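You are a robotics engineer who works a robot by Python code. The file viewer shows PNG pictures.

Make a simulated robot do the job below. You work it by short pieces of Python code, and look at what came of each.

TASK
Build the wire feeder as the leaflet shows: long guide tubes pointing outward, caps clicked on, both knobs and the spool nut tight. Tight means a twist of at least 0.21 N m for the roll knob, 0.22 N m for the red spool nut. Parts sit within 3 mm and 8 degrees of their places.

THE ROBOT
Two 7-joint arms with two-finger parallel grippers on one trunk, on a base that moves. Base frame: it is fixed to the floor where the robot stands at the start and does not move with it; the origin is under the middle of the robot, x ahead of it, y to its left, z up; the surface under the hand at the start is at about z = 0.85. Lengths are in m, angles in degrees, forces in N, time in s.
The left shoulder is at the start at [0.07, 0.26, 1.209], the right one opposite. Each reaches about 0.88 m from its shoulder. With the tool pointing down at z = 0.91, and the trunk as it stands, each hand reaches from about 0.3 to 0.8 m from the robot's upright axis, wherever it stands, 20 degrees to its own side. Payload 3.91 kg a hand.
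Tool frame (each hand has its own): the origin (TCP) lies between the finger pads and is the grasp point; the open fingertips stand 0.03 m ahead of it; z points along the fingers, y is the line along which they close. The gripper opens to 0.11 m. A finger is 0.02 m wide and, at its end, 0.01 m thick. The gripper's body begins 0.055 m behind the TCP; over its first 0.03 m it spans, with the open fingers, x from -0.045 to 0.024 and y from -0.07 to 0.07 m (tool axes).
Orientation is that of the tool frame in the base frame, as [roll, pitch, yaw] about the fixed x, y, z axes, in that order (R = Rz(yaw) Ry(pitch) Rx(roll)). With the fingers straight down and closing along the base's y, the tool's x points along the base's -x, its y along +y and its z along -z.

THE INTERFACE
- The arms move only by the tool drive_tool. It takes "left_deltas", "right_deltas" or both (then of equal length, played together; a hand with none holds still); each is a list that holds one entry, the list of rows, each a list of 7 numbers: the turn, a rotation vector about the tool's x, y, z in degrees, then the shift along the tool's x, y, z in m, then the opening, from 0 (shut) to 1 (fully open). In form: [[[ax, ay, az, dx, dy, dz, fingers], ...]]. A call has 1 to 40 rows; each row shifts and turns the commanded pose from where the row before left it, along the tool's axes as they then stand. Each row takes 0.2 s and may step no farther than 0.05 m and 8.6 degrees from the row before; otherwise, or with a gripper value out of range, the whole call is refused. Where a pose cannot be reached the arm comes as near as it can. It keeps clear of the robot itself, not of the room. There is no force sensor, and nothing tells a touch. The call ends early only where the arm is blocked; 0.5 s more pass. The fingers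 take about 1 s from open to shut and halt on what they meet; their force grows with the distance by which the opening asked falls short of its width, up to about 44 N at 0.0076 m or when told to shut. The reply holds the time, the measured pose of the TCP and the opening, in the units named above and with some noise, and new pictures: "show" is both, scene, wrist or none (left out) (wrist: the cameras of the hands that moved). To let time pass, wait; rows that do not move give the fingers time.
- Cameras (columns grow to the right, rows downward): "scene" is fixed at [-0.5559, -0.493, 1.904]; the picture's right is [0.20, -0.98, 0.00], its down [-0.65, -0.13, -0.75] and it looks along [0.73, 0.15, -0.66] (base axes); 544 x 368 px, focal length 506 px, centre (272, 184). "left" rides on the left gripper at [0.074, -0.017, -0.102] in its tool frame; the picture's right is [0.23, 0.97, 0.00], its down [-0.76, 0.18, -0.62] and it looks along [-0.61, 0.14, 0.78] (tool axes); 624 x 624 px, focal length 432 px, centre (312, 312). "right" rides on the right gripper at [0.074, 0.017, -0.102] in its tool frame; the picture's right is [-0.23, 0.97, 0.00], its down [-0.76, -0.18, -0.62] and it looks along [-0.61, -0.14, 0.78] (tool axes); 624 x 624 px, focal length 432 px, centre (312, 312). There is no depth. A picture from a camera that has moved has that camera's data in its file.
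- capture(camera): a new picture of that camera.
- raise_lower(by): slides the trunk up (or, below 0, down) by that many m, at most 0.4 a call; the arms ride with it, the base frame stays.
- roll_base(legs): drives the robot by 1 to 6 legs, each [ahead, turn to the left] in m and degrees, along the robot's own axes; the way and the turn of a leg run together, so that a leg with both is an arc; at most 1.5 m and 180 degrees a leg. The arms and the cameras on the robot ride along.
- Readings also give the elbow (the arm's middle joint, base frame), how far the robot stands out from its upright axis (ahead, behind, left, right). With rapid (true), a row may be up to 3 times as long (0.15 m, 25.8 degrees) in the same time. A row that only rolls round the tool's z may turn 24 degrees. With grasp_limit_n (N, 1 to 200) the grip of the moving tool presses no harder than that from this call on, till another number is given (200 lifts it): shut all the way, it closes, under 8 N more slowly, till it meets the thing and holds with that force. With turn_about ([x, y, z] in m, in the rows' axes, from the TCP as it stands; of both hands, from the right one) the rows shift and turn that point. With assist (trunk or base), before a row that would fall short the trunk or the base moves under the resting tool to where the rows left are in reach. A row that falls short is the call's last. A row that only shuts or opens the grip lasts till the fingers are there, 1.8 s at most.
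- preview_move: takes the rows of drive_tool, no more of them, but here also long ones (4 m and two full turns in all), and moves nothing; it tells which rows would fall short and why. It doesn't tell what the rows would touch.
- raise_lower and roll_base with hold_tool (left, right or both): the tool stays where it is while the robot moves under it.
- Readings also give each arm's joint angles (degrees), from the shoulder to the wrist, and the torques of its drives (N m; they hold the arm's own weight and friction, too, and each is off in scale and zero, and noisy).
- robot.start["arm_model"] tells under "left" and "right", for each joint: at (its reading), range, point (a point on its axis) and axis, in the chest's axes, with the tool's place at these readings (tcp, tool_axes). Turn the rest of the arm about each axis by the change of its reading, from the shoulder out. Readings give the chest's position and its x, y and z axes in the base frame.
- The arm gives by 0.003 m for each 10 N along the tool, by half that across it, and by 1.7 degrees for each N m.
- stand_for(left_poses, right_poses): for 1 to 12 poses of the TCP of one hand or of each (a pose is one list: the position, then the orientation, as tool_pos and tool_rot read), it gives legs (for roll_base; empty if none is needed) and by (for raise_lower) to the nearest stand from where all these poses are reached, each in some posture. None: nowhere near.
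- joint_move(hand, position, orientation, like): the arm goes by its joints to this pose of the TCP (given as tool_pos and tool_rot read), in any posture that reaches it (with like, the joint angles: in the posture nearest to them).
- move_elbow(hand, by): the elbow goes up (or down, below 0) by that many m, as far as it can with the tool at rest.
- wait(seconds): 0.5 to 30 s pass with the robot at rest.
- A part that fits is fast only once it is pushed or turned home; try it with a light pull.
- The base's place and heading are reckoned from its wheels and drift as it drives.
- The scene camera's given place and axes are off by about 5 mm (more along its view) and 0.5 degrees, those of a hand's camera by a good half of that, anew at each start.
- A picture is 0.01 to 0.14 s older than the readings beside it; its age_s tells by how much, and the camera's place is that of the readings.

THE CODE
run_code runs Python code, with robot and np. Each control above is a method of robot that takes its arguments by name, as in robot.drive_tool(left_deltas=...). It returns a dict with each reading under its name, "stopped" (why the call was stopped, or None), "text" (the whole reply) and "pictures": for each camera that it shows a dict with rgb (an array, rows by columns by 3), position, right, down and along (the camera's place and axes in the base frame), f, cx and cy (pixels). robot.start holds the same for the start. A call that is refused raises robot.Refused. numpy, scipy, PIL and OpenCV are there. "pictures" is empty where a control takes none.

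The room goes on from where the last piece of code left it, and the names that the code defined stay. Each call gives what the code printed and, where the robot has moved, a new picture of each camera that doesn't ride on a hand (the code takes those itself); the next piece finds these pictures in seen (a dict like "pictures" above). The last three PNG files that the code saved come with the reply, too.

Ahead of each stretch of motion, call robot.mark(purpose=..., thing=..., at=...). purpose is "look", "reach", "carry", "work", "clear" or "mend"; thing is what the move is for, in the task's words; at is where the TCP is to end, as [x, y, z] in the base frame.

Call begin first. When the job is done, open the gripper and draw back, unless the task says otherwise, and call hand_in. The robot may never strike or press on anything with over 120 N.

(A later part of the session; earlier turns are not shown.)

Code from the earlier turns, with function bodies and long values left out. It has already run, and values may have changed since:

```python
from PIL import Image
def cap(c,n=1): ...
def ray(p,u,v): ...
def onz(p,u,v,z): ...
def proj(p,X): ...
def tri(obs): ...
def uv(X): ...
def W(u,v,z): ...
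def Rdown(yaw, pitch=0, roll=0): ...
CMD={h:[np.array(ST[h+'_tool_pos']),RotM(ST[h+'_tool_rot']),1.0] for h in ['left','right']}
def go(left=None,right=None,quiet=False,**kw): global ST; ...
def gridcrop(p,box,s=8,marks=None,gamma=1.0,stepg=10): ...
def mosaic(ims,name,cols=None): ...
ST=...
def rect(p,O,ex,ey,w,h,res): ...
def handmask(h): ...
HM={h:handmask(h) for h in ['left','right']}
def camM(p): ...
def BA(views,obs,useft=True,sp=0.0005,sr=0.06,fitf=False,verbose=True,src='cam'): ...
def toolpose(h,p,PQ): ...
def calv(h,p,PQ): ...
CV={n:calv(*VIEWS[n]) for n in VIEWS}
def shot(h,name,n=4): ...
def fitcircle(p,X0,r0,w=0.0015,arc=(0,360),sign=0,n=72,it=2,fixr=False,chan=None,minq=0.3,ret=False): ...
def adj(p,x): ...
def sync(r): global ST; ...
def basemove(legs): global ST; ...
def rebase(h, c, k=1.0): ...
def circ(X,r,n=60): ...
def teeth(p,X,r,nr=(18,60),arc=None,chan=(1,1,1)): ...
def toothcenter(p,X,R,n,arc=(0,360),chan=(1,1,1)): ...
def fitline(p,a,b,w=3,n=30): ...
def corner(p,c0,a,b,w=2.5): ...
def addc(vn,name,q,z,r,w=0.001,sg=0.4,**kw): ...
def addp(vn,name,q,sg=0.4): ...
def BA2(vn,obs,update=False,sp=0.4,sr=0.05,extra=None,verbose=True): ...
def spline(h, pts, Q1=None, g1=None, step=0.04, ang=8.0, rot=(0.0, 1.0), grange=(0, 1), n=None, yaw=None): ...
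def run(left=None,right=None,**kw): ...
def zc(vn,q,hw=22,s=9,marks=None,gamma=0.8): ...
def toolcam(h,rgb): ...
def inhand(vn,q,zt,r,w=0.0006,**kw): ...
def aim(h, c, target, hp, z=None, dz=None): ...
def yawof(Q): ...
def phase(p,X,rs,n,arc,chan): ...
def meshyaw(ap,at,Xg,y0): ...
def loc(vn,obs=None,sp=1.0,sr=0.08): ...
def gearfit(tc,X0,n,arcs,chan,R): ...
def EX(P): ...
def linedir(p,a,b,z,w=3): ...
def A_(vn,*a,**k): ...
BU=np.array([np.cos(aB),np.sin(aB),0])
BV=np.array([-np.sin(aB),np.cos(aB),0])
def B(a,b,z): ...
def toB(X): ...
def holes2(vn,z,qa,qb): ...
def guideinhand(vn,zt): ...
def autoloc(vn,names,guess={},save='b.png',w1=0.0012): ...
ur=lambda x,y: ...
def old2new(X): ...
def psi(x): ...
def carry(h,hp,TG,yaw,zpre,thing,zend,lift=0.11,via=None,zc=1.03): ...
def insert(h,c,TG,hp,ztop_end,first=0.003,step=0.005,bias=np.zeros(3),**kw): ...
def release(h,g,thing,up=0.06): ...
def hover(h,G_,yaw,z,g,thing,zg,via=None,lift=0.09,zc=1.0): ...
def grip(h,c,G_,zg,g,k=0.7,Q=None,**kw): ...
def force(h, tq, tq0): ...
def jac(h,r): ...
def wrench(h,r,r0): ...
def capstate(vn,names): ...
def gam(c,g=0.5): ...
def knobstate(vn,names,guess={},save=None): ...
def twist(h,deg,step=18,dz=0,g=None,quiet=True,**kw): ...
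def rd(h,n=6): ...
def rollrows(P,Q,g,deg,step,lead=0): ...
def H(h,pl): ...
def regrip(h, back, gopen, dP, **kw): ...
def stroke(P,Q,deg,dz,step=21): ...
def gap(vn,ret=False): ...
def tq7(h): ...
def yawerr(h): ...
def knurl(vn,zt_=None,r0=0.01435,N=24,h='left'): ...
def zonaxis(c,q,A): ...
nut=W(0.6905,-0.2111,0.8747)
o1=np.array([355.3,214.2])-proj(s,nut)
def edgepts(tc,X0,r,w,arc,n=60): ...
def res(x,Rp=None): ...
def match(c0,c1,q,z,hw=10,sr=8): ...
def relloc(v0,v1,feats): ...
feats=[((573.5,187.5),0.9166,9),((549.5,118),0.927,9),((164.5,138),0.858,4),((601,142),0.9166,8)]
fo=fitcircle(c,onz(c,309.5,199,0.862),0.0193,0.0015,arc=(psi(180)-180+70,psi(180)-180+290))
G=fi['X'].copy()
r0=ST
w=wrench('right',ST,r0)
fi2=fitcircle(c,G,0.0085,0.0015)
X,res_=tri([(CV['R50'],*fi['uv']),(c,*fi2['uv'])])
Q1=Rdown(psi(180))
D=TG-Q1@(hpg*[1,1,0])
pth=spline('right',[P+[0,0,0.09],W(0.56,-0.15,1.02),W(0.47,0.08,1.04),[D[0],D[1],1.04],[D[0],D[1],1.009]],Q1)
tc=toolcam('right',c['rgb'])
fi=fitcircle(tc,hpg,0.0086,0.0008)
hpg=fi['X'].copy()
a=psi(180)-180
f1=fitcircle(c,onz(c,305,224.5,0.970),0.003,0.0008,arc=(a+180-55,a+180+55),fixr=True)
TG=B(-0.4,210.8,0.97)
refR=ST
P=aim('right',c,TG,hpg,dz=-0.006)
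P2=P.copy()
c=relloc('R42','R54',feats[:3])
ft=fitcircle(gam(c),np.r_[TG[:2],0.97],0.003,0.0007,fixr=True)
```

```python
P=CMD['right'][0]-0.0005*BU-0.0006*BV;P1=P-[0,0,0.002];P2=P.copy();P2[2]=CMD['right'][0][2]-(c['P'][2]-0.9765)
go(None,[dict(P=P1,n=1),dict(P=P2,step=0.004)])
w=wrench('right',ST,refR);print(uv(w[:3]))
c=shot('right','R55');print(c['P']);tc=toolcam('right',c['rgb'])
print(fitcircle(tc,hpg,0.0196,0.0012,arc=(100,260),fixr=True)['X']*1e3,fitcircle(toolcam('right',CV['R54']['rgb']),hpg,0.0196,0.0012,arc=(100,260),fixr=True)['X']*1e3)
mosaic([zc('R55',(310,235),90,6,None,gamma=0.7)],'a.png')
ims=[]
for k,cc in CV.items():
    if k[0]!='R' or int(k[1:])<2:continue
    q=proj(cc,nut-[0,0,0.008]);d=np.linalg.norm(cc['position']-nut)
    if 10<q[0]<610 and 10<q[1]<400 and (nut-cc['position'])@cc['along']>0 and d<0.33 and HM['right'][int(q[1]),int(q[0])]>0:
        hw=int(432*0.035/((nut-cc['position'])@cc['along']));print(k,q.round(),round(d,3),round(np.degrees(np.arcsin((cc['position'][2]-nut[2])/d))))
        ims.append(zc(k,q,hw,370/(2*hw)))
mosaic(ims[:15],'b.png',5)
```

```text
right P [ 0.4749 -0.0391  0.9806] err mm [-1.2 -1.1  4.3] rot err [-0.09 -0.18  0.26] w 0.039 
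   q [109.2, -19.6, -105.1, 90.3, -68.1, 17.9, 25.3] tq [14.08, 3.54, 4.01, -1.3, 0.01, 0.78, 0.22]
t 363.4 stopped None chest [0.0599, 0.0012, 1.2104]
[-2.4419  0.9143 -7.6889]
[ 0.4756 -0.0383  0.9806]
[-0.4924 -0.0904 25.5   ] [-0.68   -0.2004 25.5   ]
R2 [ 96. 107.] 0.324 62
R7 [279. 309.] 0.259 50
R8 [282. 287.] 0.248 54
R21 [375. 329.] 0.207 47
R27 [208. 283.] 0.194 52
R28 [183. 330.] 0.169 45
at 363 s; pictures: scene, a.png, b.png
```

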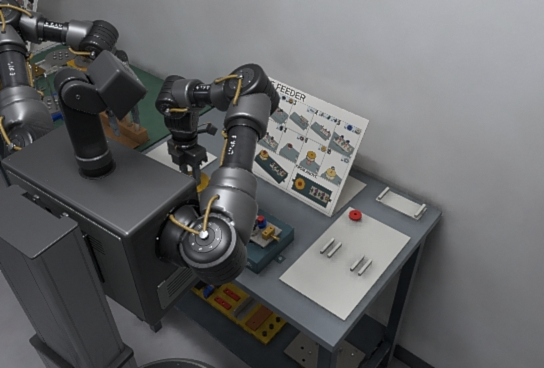

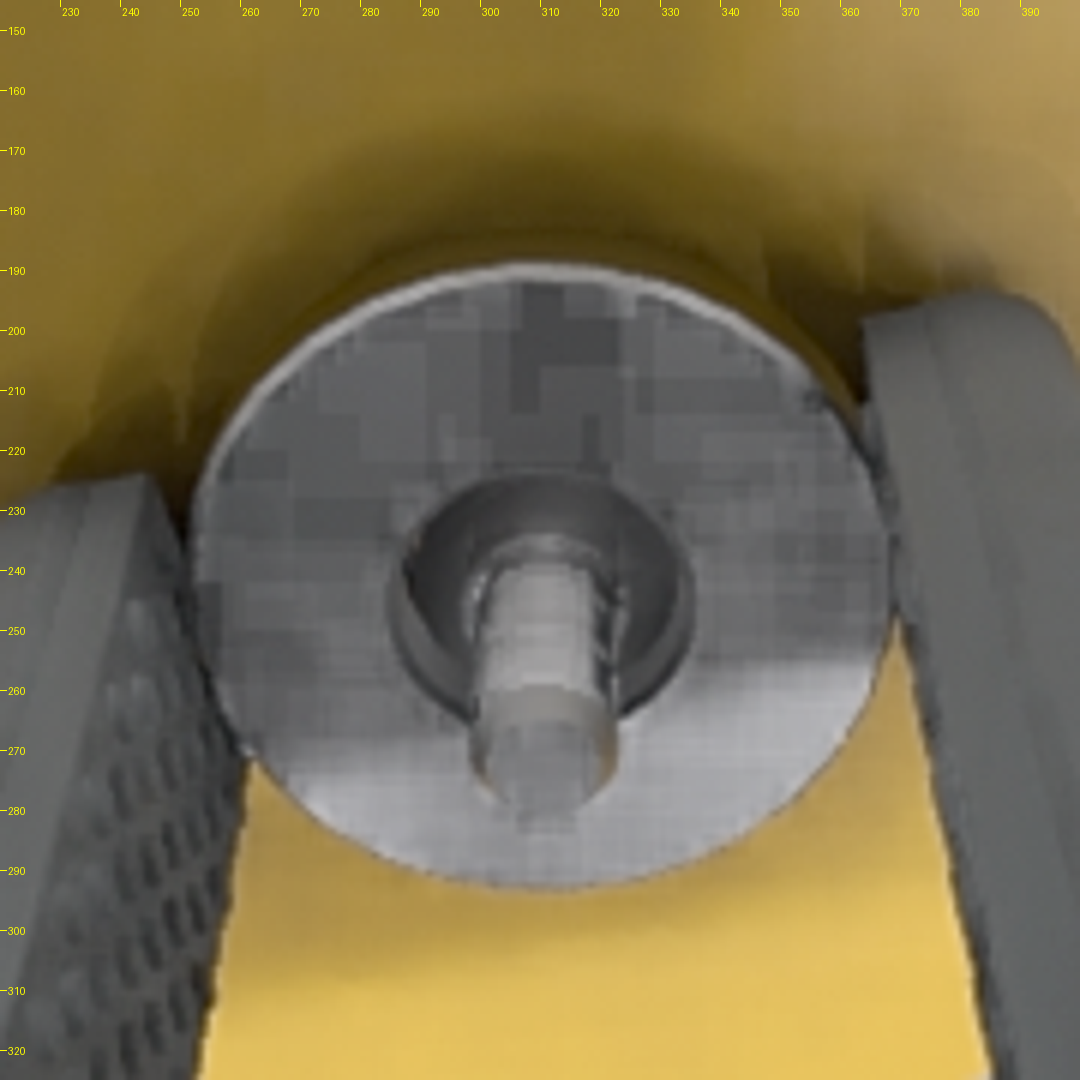

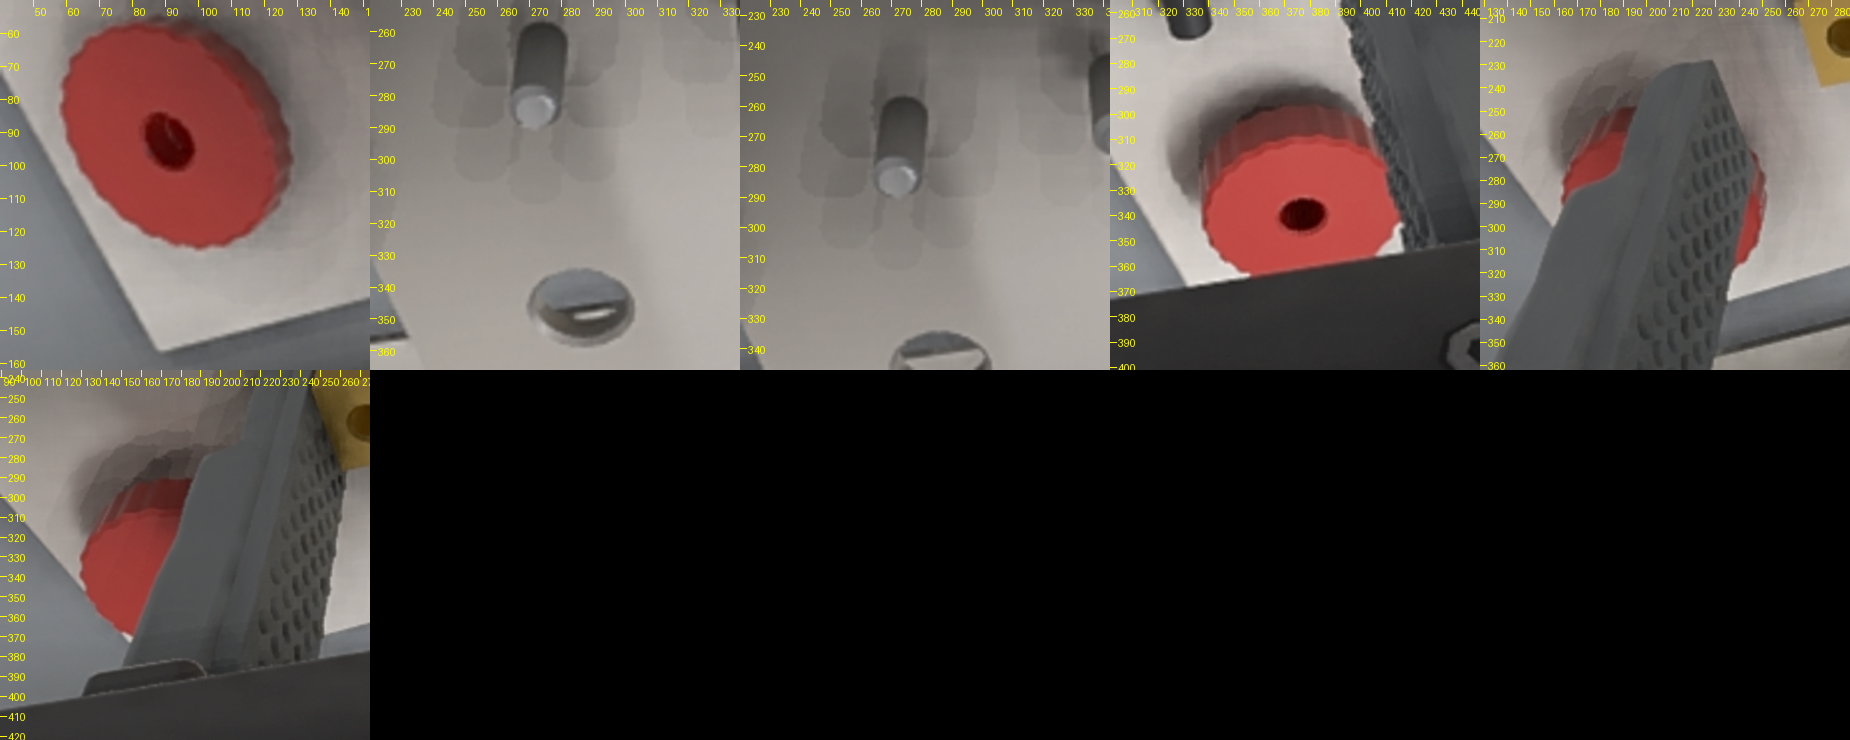

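```python
edge=np.array([W(0.655+0.55*(z-0.853),-0.153,z) for z in np.arange(0.853,1.12,0.01)])
ims=[]
for k in ['R2','R21','R27','R28','R29']:
    cc=CV[k];ok=(edge-cc['position'])@cc['along']>0.02
    ims.append(gridcrop(cc,(0,0,624,450),1,[proj(cc,edge[ok]),proj(cc,nut)],0.7,100));print(k,uv(cc['P']),round(yawof(cc['Q'])-psi(0),1))
s=cap('scene',6);s2=dict(s);s2['cx']=s['cx']+o1[0];s2['cy']=s['cy']+o1[1]
ims.append(gridcrop(s2,(260,100,416,240),3.2,[proj(s2,edge),proj(s2,nut)],0.8,50))
mosaic(ims,'a.png',3)
```

```text
R2 [ 0.5589 -0.178   1.0601] 89.3
R21 [ 0.6936 -0.2844  0.926 ] 79.5
R27 [ 0.6343 -0.2331  0.9266] 83.2
R28 [ 0.6315 -0.2309  0.8926] 83.2
R29 [ 0.4413 -0.0966  0.9674] -90.0
at 363 s; pictures: a.png
```

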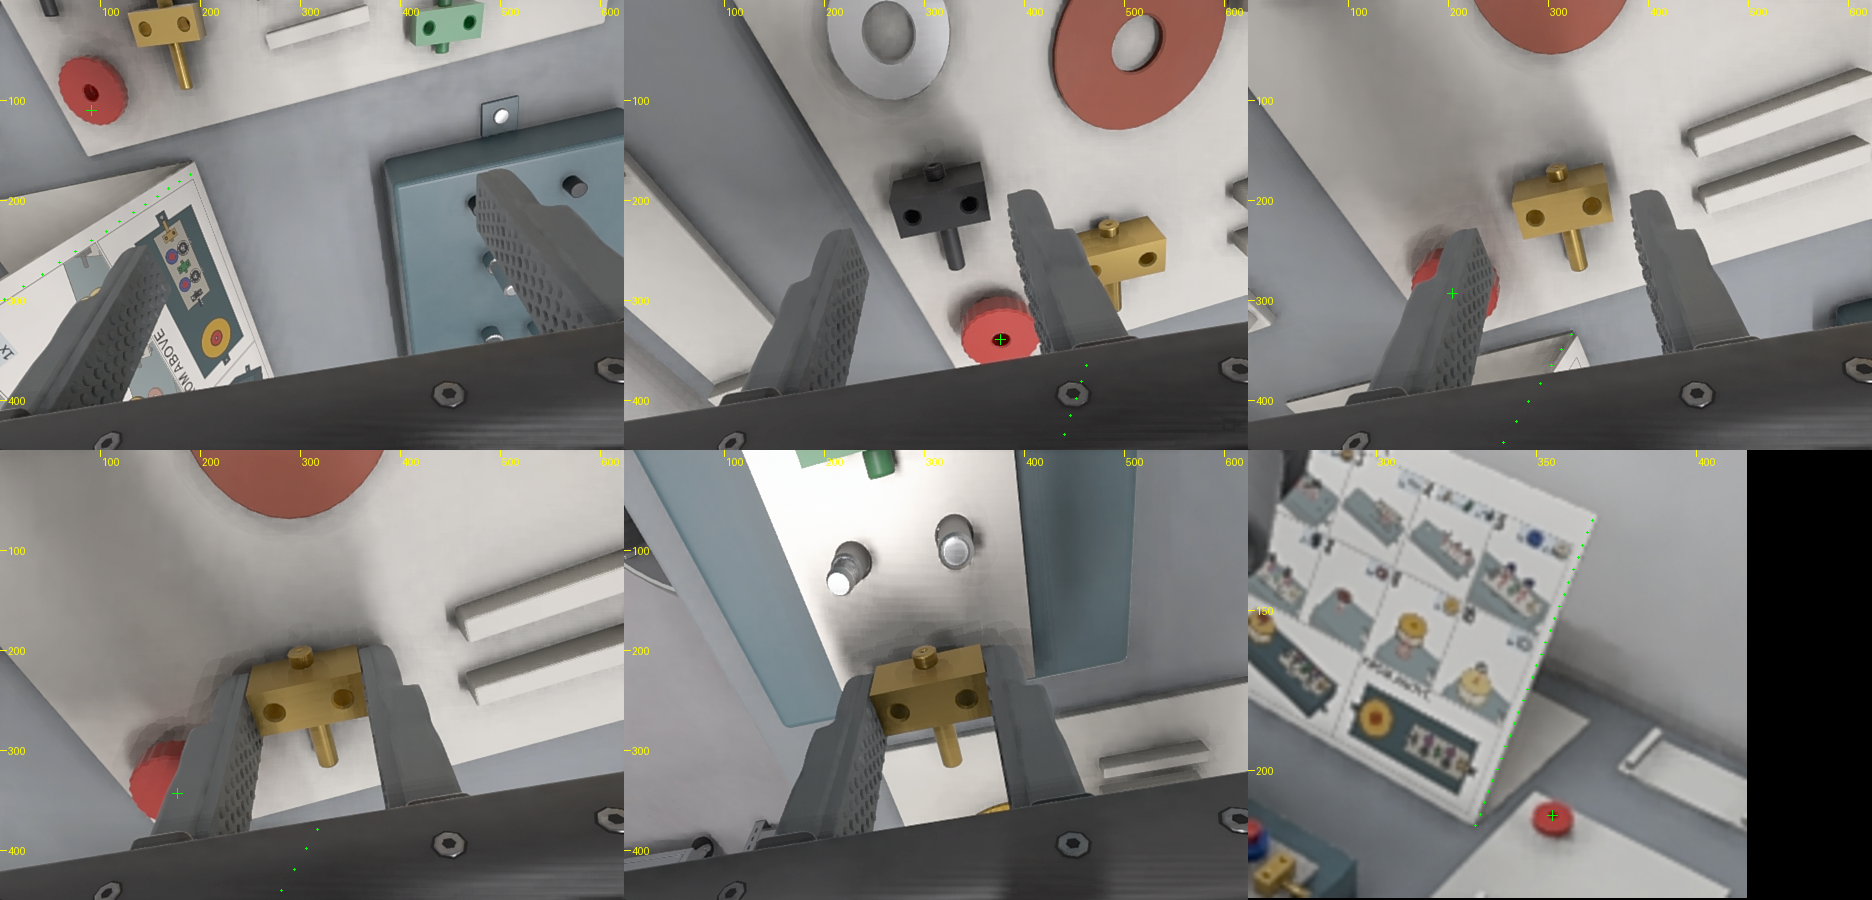

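```python
robot.mark(purpose='clear',thing='the grey washer',at=(CMD['right'][0]+[0,0,0.04]).tolist())
go(None,[dict(P=CMD['right'][0]+[0,0,0.0035],g=0.47,n=2)],quiet=True)
P=CMD['right'][0]
go(None,spline('right',[P+[0,0,0.032]],None,step=0.02),quiet=True)
c=shot('right','R56');print(c['P']);Image.fromarray(c['rgb']).crop((0,0,624,440)).resize((1248,880),Image.BICUBIC).save('a.png')
robot.mark(purpose='reach',thing='the red spool nut',at=[nut[0],nut[1],0.898])
pth=spline('right',[W(0.46,0.11,1.025),W(0.58,-0.185,1.015),W(0.6905,-0.216,0.995),W(0.6905,-0.213,0.937)],Rdown(psi(72)),g1=0.45,rot=(0.03,0.85))
run(None,pth)
c=shot('right','R57');print(c['P'],proj(c,nut));Image.fromarray(c['rgb']).crop((0,0,624,440)).resize((1248,880),Image.BICUBIC).save('b.png')
s=cap('scene',6);gridcrop(s,(290,100,430,240),8,None,0.7,20).save('c.png')
```

```text
[ 0.4754 -0.0381  1.0115]
17 rows: every row is in reach
right P [ 0.5092 -0.511   0.9387] err mm [-0.5  1.2  1.7] rot err [0.07 0.07 0.16] w 0.0507 
   q [103.7, 27.4, -121.8, 77.1, -67.9, 17.3, 72.2] tq [22.98, -0.97, 4.86, -2.56, -0.03, 0.33, 0.15]
t 369.2 stopped None chest [0.062, -0.0005, 1.2103]
[ 0.5099 -0.5109  0.9382] [310.0323 198.3001]
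at 369 s; pictures: scene, a.png, b.png, c.png
```

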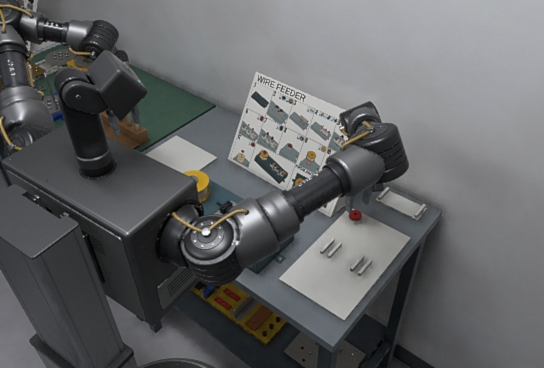

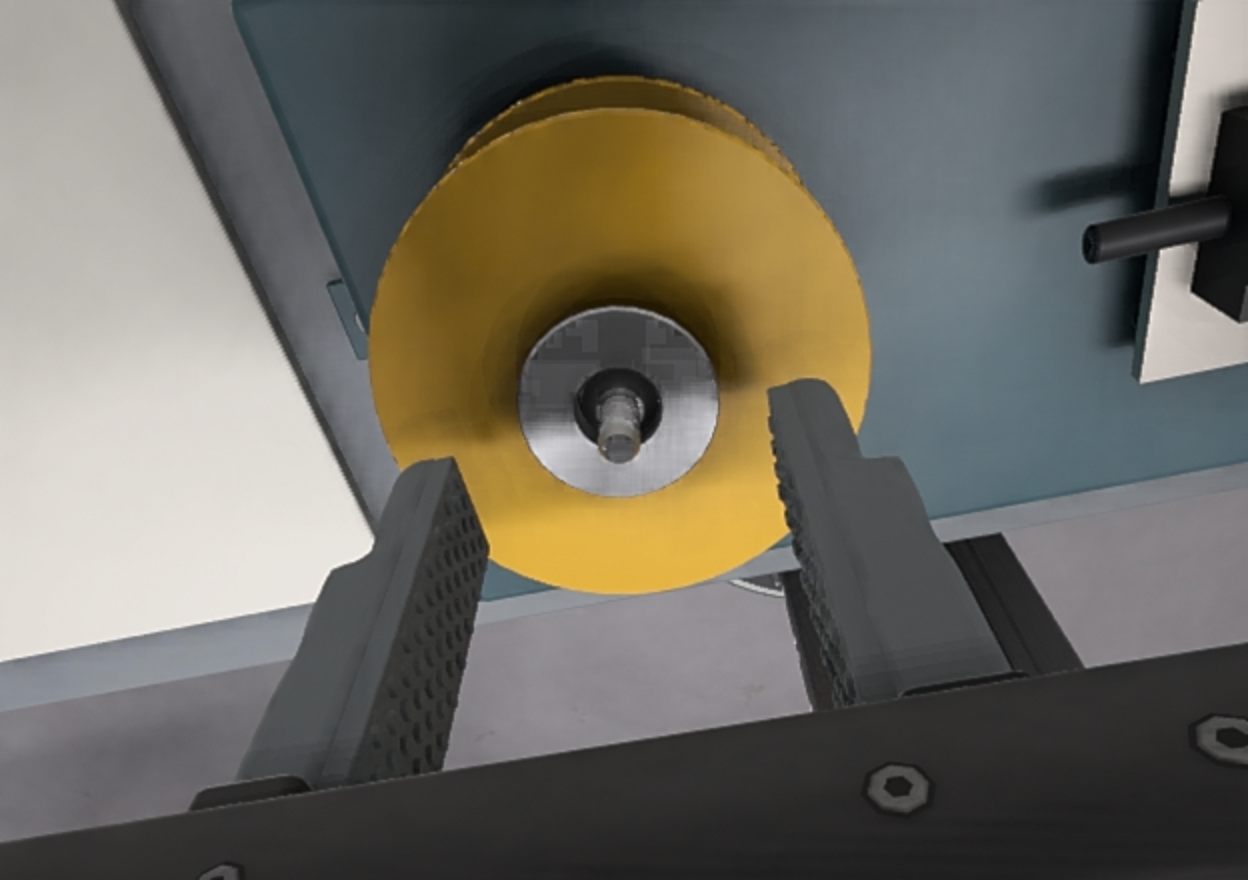

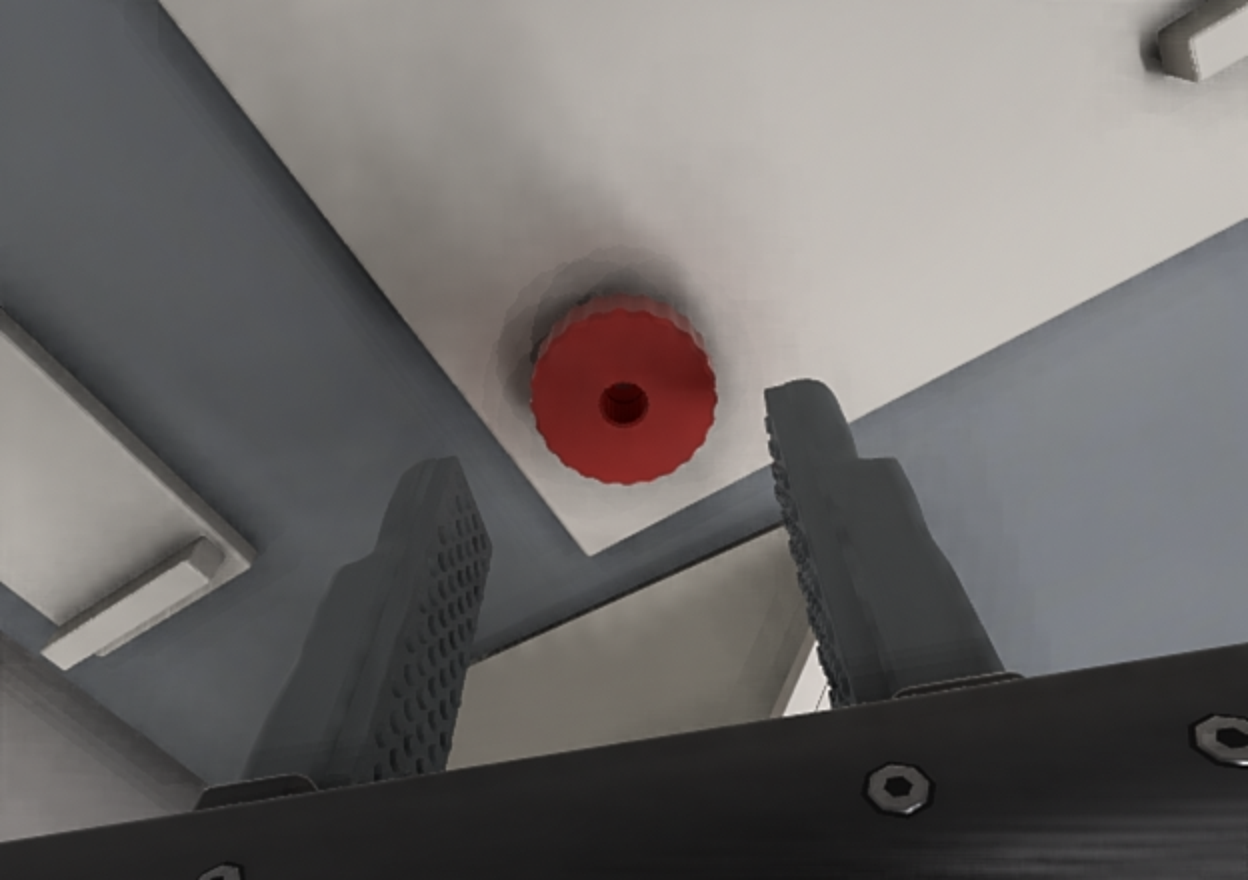

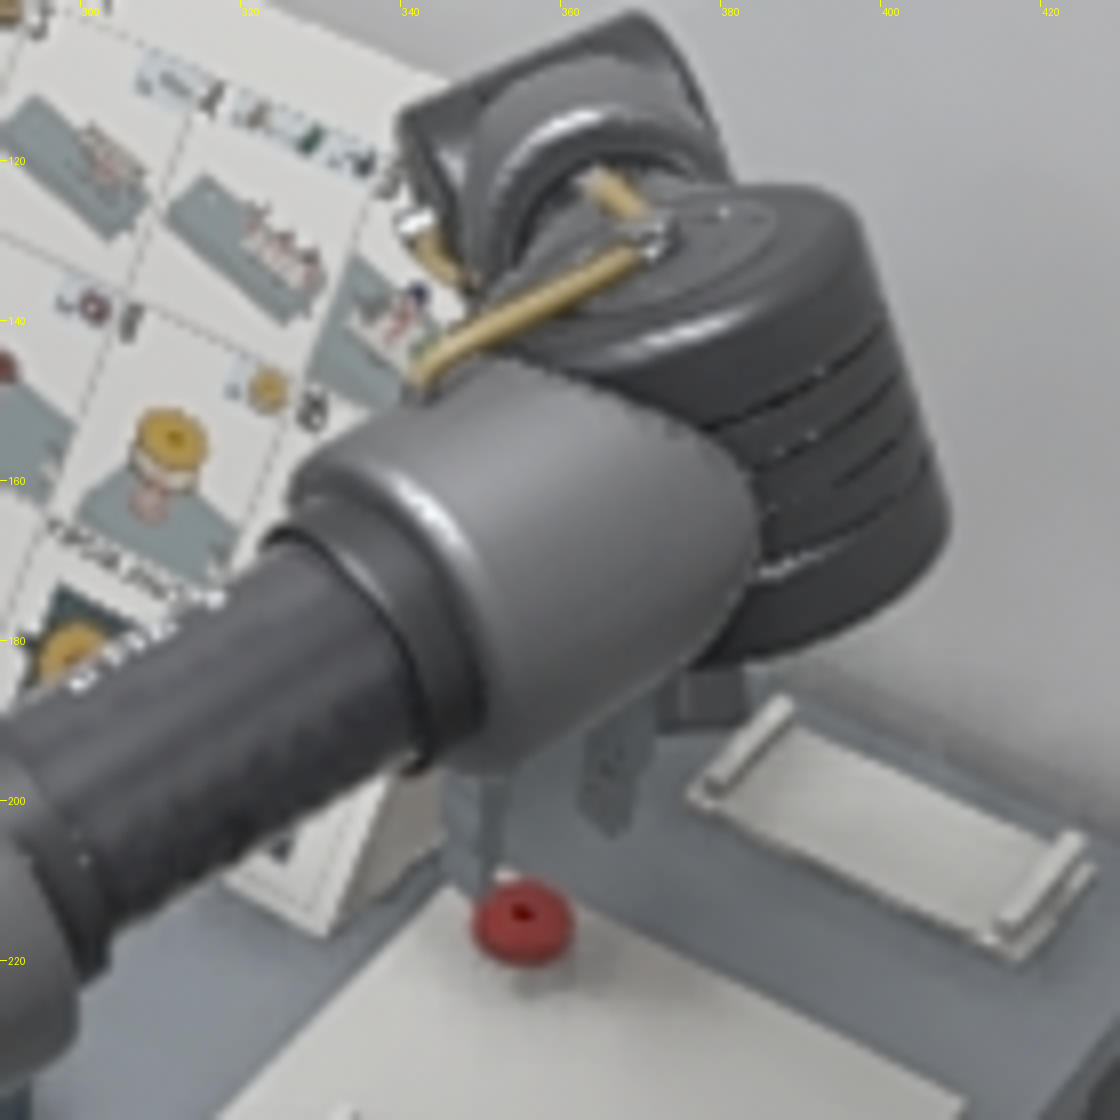

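```python
c=CV['R57']
for q in [(240,331),(300,304),(385,264)]: print('stand foot',uv(onz(c,*q,0.8555)))
for q in [(405,322),(393,357)]:
    o,d=ray(c,*q);print('edge',[uv(o+d*t).round(3) for t in (0.19,0.2,0.21,0.22)])
a=psi(72)-180
for z in [0.874,0.877]:
    fo=fitcircle(c,onz(c,312,201.5,z),0.0183,0.0015,arc=(a+60,a+300));fi=fitcircle(gam(c),fo['X'],0.0047,0.0008);print(z,uv(fo['X']),fo['r']*2e3,uv(fi['X']),fi['r']*2e3)
fi21=fitcircle(gam(CV['R21']),nut,0.0046,0.001);X,res_=tri([(c,*fi['uv']),(CV['R21'],*fi21['uv'])]);print(uv(X),res_)
gridcrop(c,(250,135,375,255),8,[fo['E'],fi['E']],0.6,20).save('a.png')
```

```text
stand foot [ 0.7686 -0.1557  0.8555]
stand foot [ 0.7296 -0.1551  0.8555]
stand foot [ 0.6801 -0.1553  0.8555]
edge [array([ 0.679, -0.15 ,  0.896]), array([ 0.68 , -0.144,  0.889]), array([ 0.681, -0.137,  0.881]), array([ 0.683, -0.131,  0.874])]
edge [array([ 0.689, -0.143,  0.905]), array([ 0.691, -0.136,  0.898]), array([ 0.693, -0.129,  0.891]), array([ 0.695, -0.122,  0.884])]
0.874 [ 0.6907 -0.2093  0.874 ] 37.40740179137207 [ 0.6907 -0.2093  0.874 ] 8.743536328418163
0.877 [ 0.69   -0.2105  0.877 ] 36.72441706644734 [ 0.69   -0.2104  0.877 ] 8.58518032032966
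[ 0.691  -0.2085  0.872 ] [array([ 0.1, -0.1]), array([-0.1,  0.1])]
at 369 s; pictures: a.png
```

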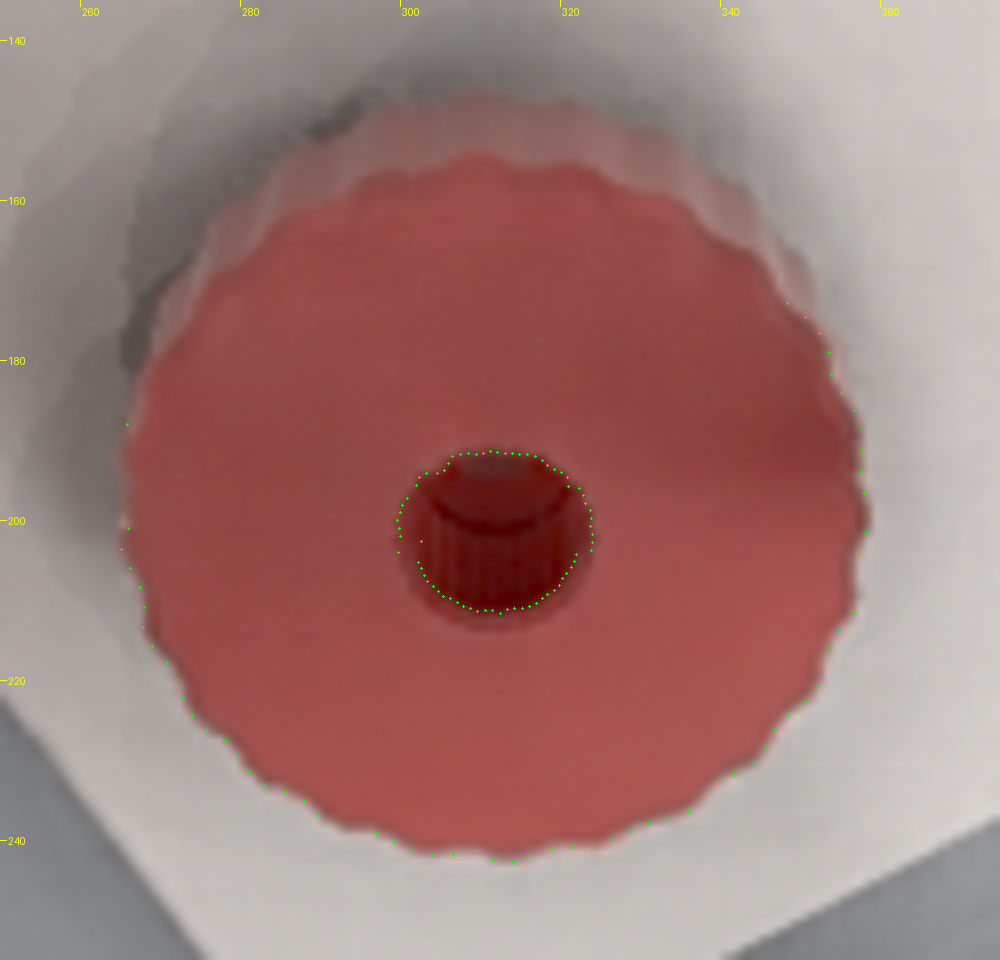

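```python
G=onz(c,*fo['uv'],0.875);r0=ST
rebase('right',c,0.7)
go(None,[dict(P=[G[0],G[1],0.8965],g=0.45,step=0.010)])
w=wrench('right',ST,r0);print(uv(w[:3]))
go(None,[dict(g=0.0,n=1)],grasp_limit_n=200)
c=shot('right','R58');print(c['P'],G);tc=toolcam('right',c['rgb'])
for z in [0.020,0.022,0.024]:
    fh=fitcircle(tc,onz(tc,309,252,z),0.0185,0.002,arc=(105,255));fi=fitcircle(gam(tc),fh['X'],0.0048,0.0006);print(z,(fh['X']*1e3).round(2),round(fh['r']*2e3,2),(fi['X']*1e3).round(2),round(fi['r']*2e3,2))
gridcrop(c,(210,160,410,320),6,[fh['E'],fi['E']],0.6,20).save('a.png')
```

```text
right P [ 0.5124 -0.5092  0.896 ] err mm [ 1.2  0.1 -0.5] rot err [0.07 0.07 0.16] w 0.0507 
   q [99.8, 26.3, -123.7, 75.0, -63.7, 15.7, 72.3] tq [23.71, -0.09, 4.65, -2.21, -0.01, 0.34, 0.19]
t 370.8 stopped None chest [0.0609, -0.0002, 1.2076]
[-2.0681 -1.2798  1.0138]
right P [ 0.5121 -0.5093  0.8964] err mm [ 0.9  0.  -0.1] rot err [-0.07  0.07  0.16] w 0.0362 
   q [99.8, 26.3, -123.6, 75.1, -63.8, 15.7, 72.3] tq [23.67, -0.71, 3.96, -2.62, -0.08, 0.45, 0.16]
t 372.1 stopped None chest [0.0609, -0.0001, 1.2075]
[ 0.5122 -0.5095  0.8965] [ 0.5112 -0.5093  0.875 ]
0.02 [ 0.71  0.06 20.  ] 36.17 [ 0.27 -0.17 20.  ] 9.81
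0.022 [-0.43 -0.22 22.  ] 36.78 [-0.88 -0.45 22.  ] 9.97
0.024 [-1.54 -0.49 24.  ] 37.43 [-1.34 -0.74 24.  ] 8.93
at 372 s; pictures: scene, a.png
```

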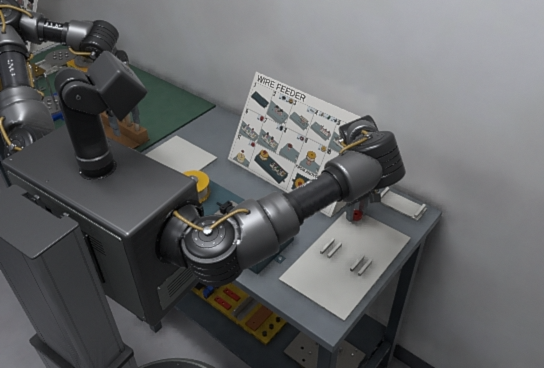

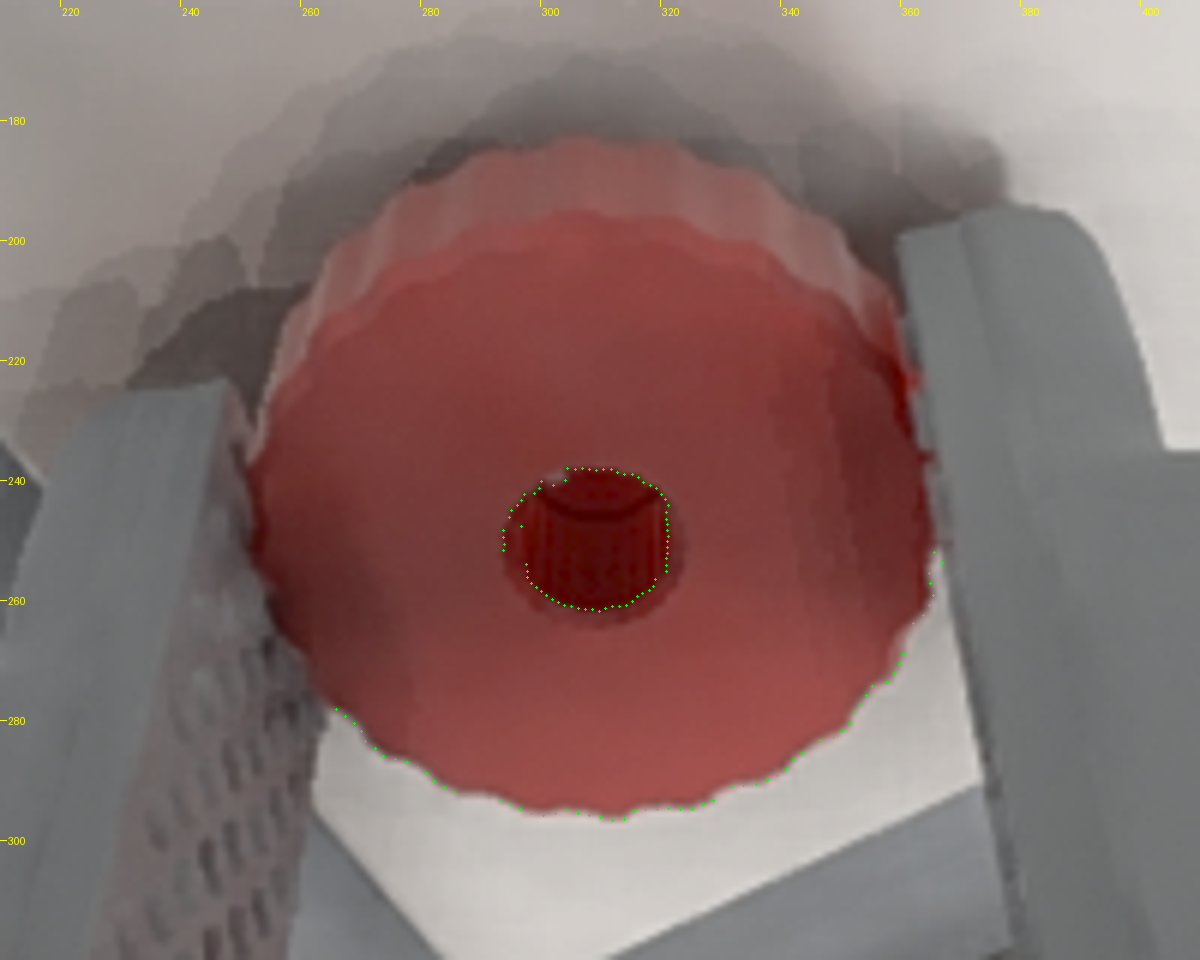

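```python
hpn=np.array([-0.0003,-0.0002,0.0213]);HN=0.0192
TG=B(-0.4,210.8,0.97)
Q1=Rdown(psi(362));D=TG-Q1@(hpn*[1,1,0]);P=CMD['right'][0]
pth=spline('right',[P+[0,0,0.035],W(0.63,-0.225,0.99),W(0.54,-0.12,1.03),W(0.46,0.09,1.045),[D[0],D[1],1.047],[D[0],D[1],1.017]],Q1,rot=(0.10,0.995),yaw=290,ang=8.4)
body=np.array([[x,y,z] for x in np.linspace(-0.045,0.024,5) for y in np.linspace(-0.07,0.07,9) for z in (-0.055,-0.085,-0.12)]+[[x,y,z] for x in (0.05,0.10) for y in (-0.015,0.05) for z in (-0.08,-0.13)])
def clr(P,Q):
    X=np.array([uv(p) for p in P+body@Q.T]);du=np.maximum((0.655+0.55*(X[:,2]-0.853)-X[:,0])/1.14,0);dv=np.maximum(np.maximum(-0.156-X[:,1],X[:,1]-0.25),0);dz=np.maximum(X[:,2]-1.125,0)
    return np.sqrt(du**2+dv**2+dz**2).min()
cl=[round(clr(p,q)*1e3) for p,q,g in pth];print(len(pth),round(clr(*CMD['right'][:2])*1e3),cl,yawof(pth[-1][1]),psi(2))
assert min(cl)>=11
robot.mark(purpose='carry',thing='the red spool nut',at=[D[0],D[1],0.998])
run(None,pth)
c=shot('right','R59');print(c['P']);Image.fromarray(c['rgb']).crop((0,0,624,440)).resize((1248,880),Image.BICUBIC).save('b.png')
```

```text
39 12 [13, 16, 20, 26, 25, 26, 43, 61, 72, 79, 91, 107, 113, 111, 116, 124, 132, 135, 139, 145, 152, 161, 172, 184, 195, 201, 207, 212, 213, 215, 218, 222, 227, 234, 241, 249, 255, 257, 256] -25.25999999999997 -25.259999999999998
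39 rows: every row is in reach
right P [ 0.472  -0.0377  1.0162] err mm [-1.6 -0.9 -0.8] rot err [-0.08 -0.18  0.26] w 0.0362 
   q [121.6, -20.4, -111.6, 94.0, -54.6, 27.0, -150.5] tq [15.58, 7.85, 3.1, -3.53, 0.0, 0.3, 0.21]
t 380.8 stopped None chest [0.0612, 0.0007, 1.2112]
[ 0.4727 -0.0375  1.0157]
at 381 s; pictures: scene, b.png
```

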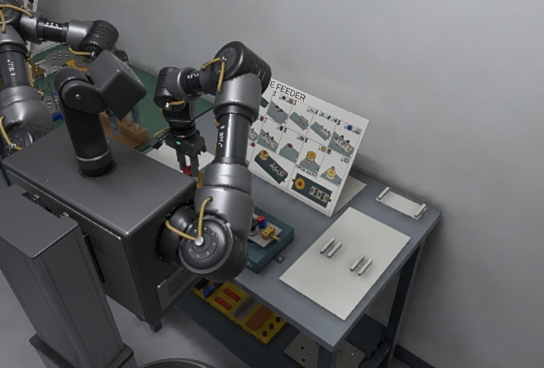

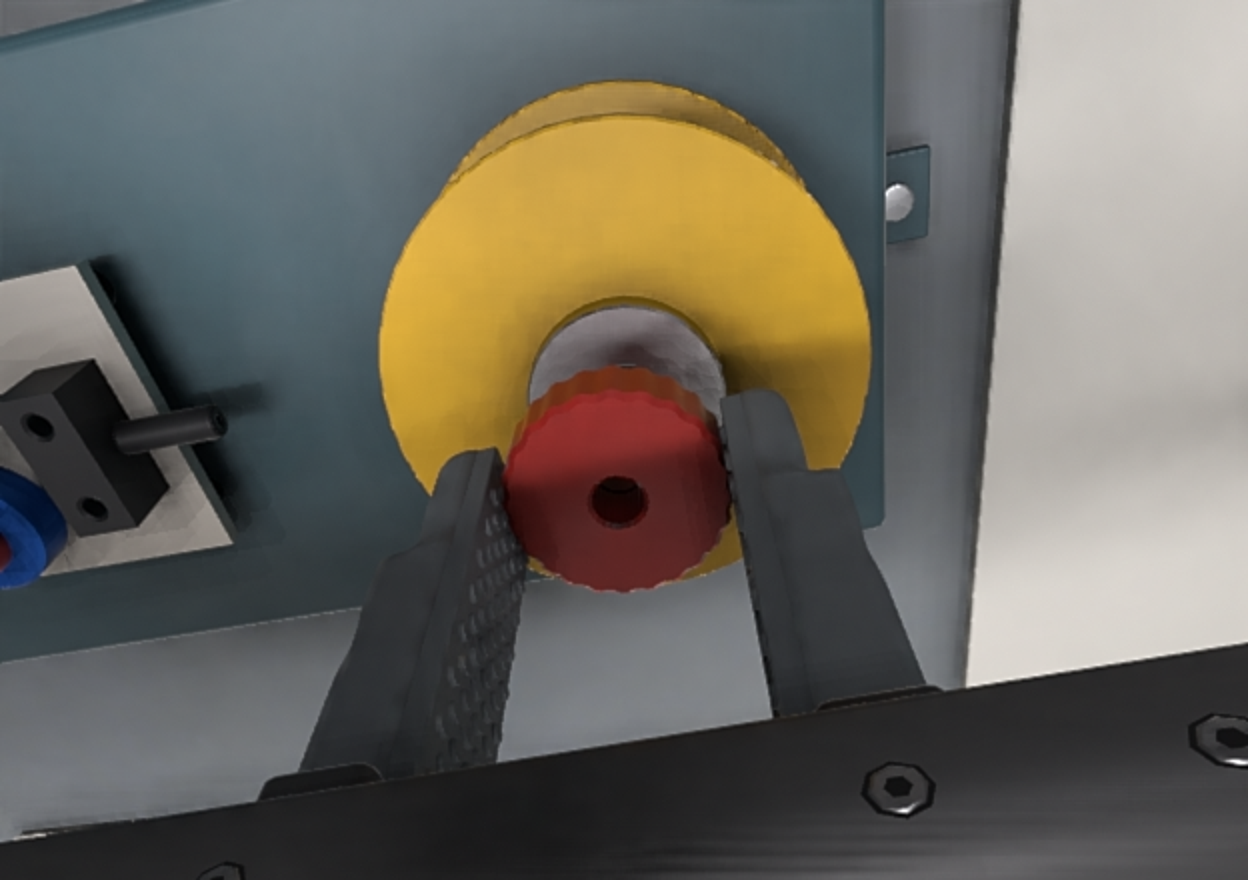

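```python
def rims(vn,qs,qw):
    c=CV[vn];a=yawof(c['Q'])-180+0;d=c['position']-TG;a=np.degrees(np.arctan2(d[1],d[0]))
    X0=onz(c,*qs,0.9455);f=fitcircle(c,X0,0.050,0.0025,arc=(a-95,a+95),it=3)
    # scale: put the rim at the height where it is 50 mm in radius
    k=0.05/f['r'];Xs=c['position']+(f['X']-c['position'])*k
    Xw0=np.r_[Xs[:2],Xs[2]+0.007];fw=fitcircle(c,Xw0,0.0192,0.0009,arc=(a-80,a+80),fixr=True)
    print(vn,'spool',toB(Xs),round(f['mad'],2),'washer',toB(fw['X']),round(fw['mad'],2));return Xs,f,fw
Xs6,fa,fb=rims('R56',(310,199),None);Xs9,fc,fd=rims('R59',(313,199),None)
c6=CV['R56'];ft=fitcircle(gam(c6),onz(c6,310,223,0.97),0.003,0.0006,fixr=True);print('stud',toB(ft['X']),'z on spool axis',toB(zonaxis(c6,ft['uv'],Xs6)))
c=CV['R59'];tc=toolcam('right',c['rgb']);fh=fitcircle(tc,hpn,0.0183,0.001,arc=(105,255),fixr=True);fi=fitcircle(gam(tc),hpn,0.0049,0.0005,fixr=True);print(fh['X']*1e3,fi['X']*1e3)
print('nut foot',toB(c['P']+c['Q']@(hpn+[0,0,HN])))
mosaic([gridcrop(CV['R56'],(170,30,450,310),3.4,[fa['E'],fb['E'],ft['E']],0.7,40),gridcrop(CV['R59'],(170,30,450,310),3.4,[fc['E'],fd['E'],fi['E']],0.7,40)],'a.png')
```

```text
R56 spool [  0.72 211.06 945.96] 0.08 washer [  1.35 211.16 952.96] 0.12
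R59 spool [  1.62 210.42 946.88] 0.06 washer [  1.05 210.75 953.88] 0.05
stud [  0.48 211.02 970.  ] z on spool axis [  0.7  210.97 970.45]
[ 0.2504 -0.045  21.3   ] [-0.4934 -0.3447 21.3   ]
nut foot [ -0.81 209.74 975.24]
at 381 s; pictures: a.png
```

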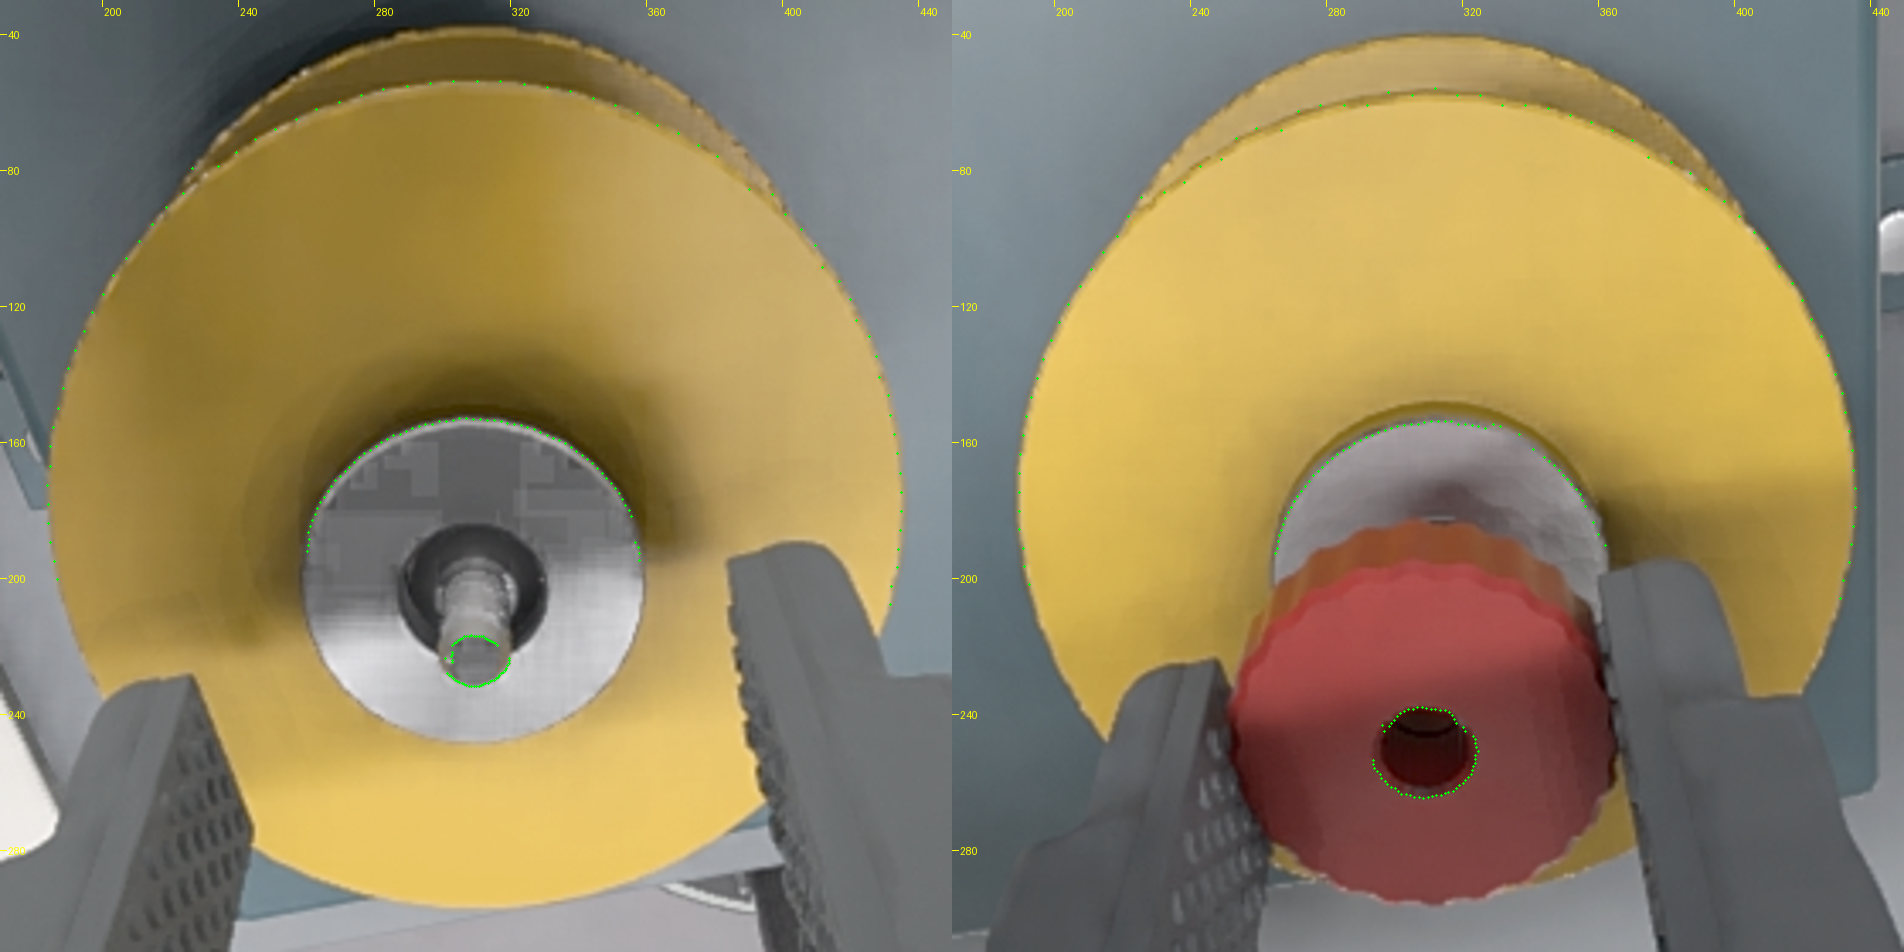

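```python
TG=B(1.55,210.5,0.97);refR=ST
P=aim('right',c,TG,hpn+[0,0,HN],dz=-0.001);P2=P.copy();P2[2]=CMD['right'][0][2]-(c['P'][2]-0.9975)
go(None,[dict(P=P,n=2),dict(P=P2,step=0.004)])
def nutstate(vn):
    c=shot('right',vn);w=wrench('right',ST,refR);tc=toolcam('right',c['rgb'])
    fh=fitcircle(tc,hpn,0.0183,0.0015,arc=(105,255),fixr=True)
    z0=c['P'][2]-0.9465;f=fitcircle(tc,[fh['X'][0],fh['X'][1],z0],0.050,0.002,arc=(-85,105),it=3);Xs=tc['position']+(f['X']-tc['position'])*0.05/f['r']
    print(vn,'z',c['P'][2].round(4),'nut',(fh['X']*1e3).round(2),'spool',(Xs*1e3).round(2),'F',uv(w[:3]).round(1),'tq7',tq7('right'),'lag',yawerr('right'),'cmd-act',((CMD['right'][0]-c['P'])*1e3).round(1));return c
c=nutstate('R60')
mosaic([zc('R59',(310,220),90,5,None,gamma=0.7),zc('R60',(310,220),90,5,None,gamma=0.7)],'a.png')
```

```text
offset mm (u,v,z of held point from target) [-2.35 -0.79  5.24]
right P [ 0.4747 -0.0383  0.9982] err mm [-1.4 -1.1 -0.6] rot err [-0.18 -0.14  0.26] w 0.0362 
   q [119.7, -21.1, -113.1, 93.4, -54.0, 25.5, -150.6] tq [17.58, 7.42, 3.47, -3.58, -0.23, 0.43, 0.17]
t 382.6 stopped None chest [0.0613, 0.0009, 1.2111]
R60 z 0.9982 nut [ 0.42 -0.14 21.3 ] spool [-0.71 -0.21 51.95] F [-1.2  0.3  3.6] tq7 0.17 lag -0.26 cmd-act [1.8 0.9 0.6]
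at 383 s; pictures: scene, a.png
```

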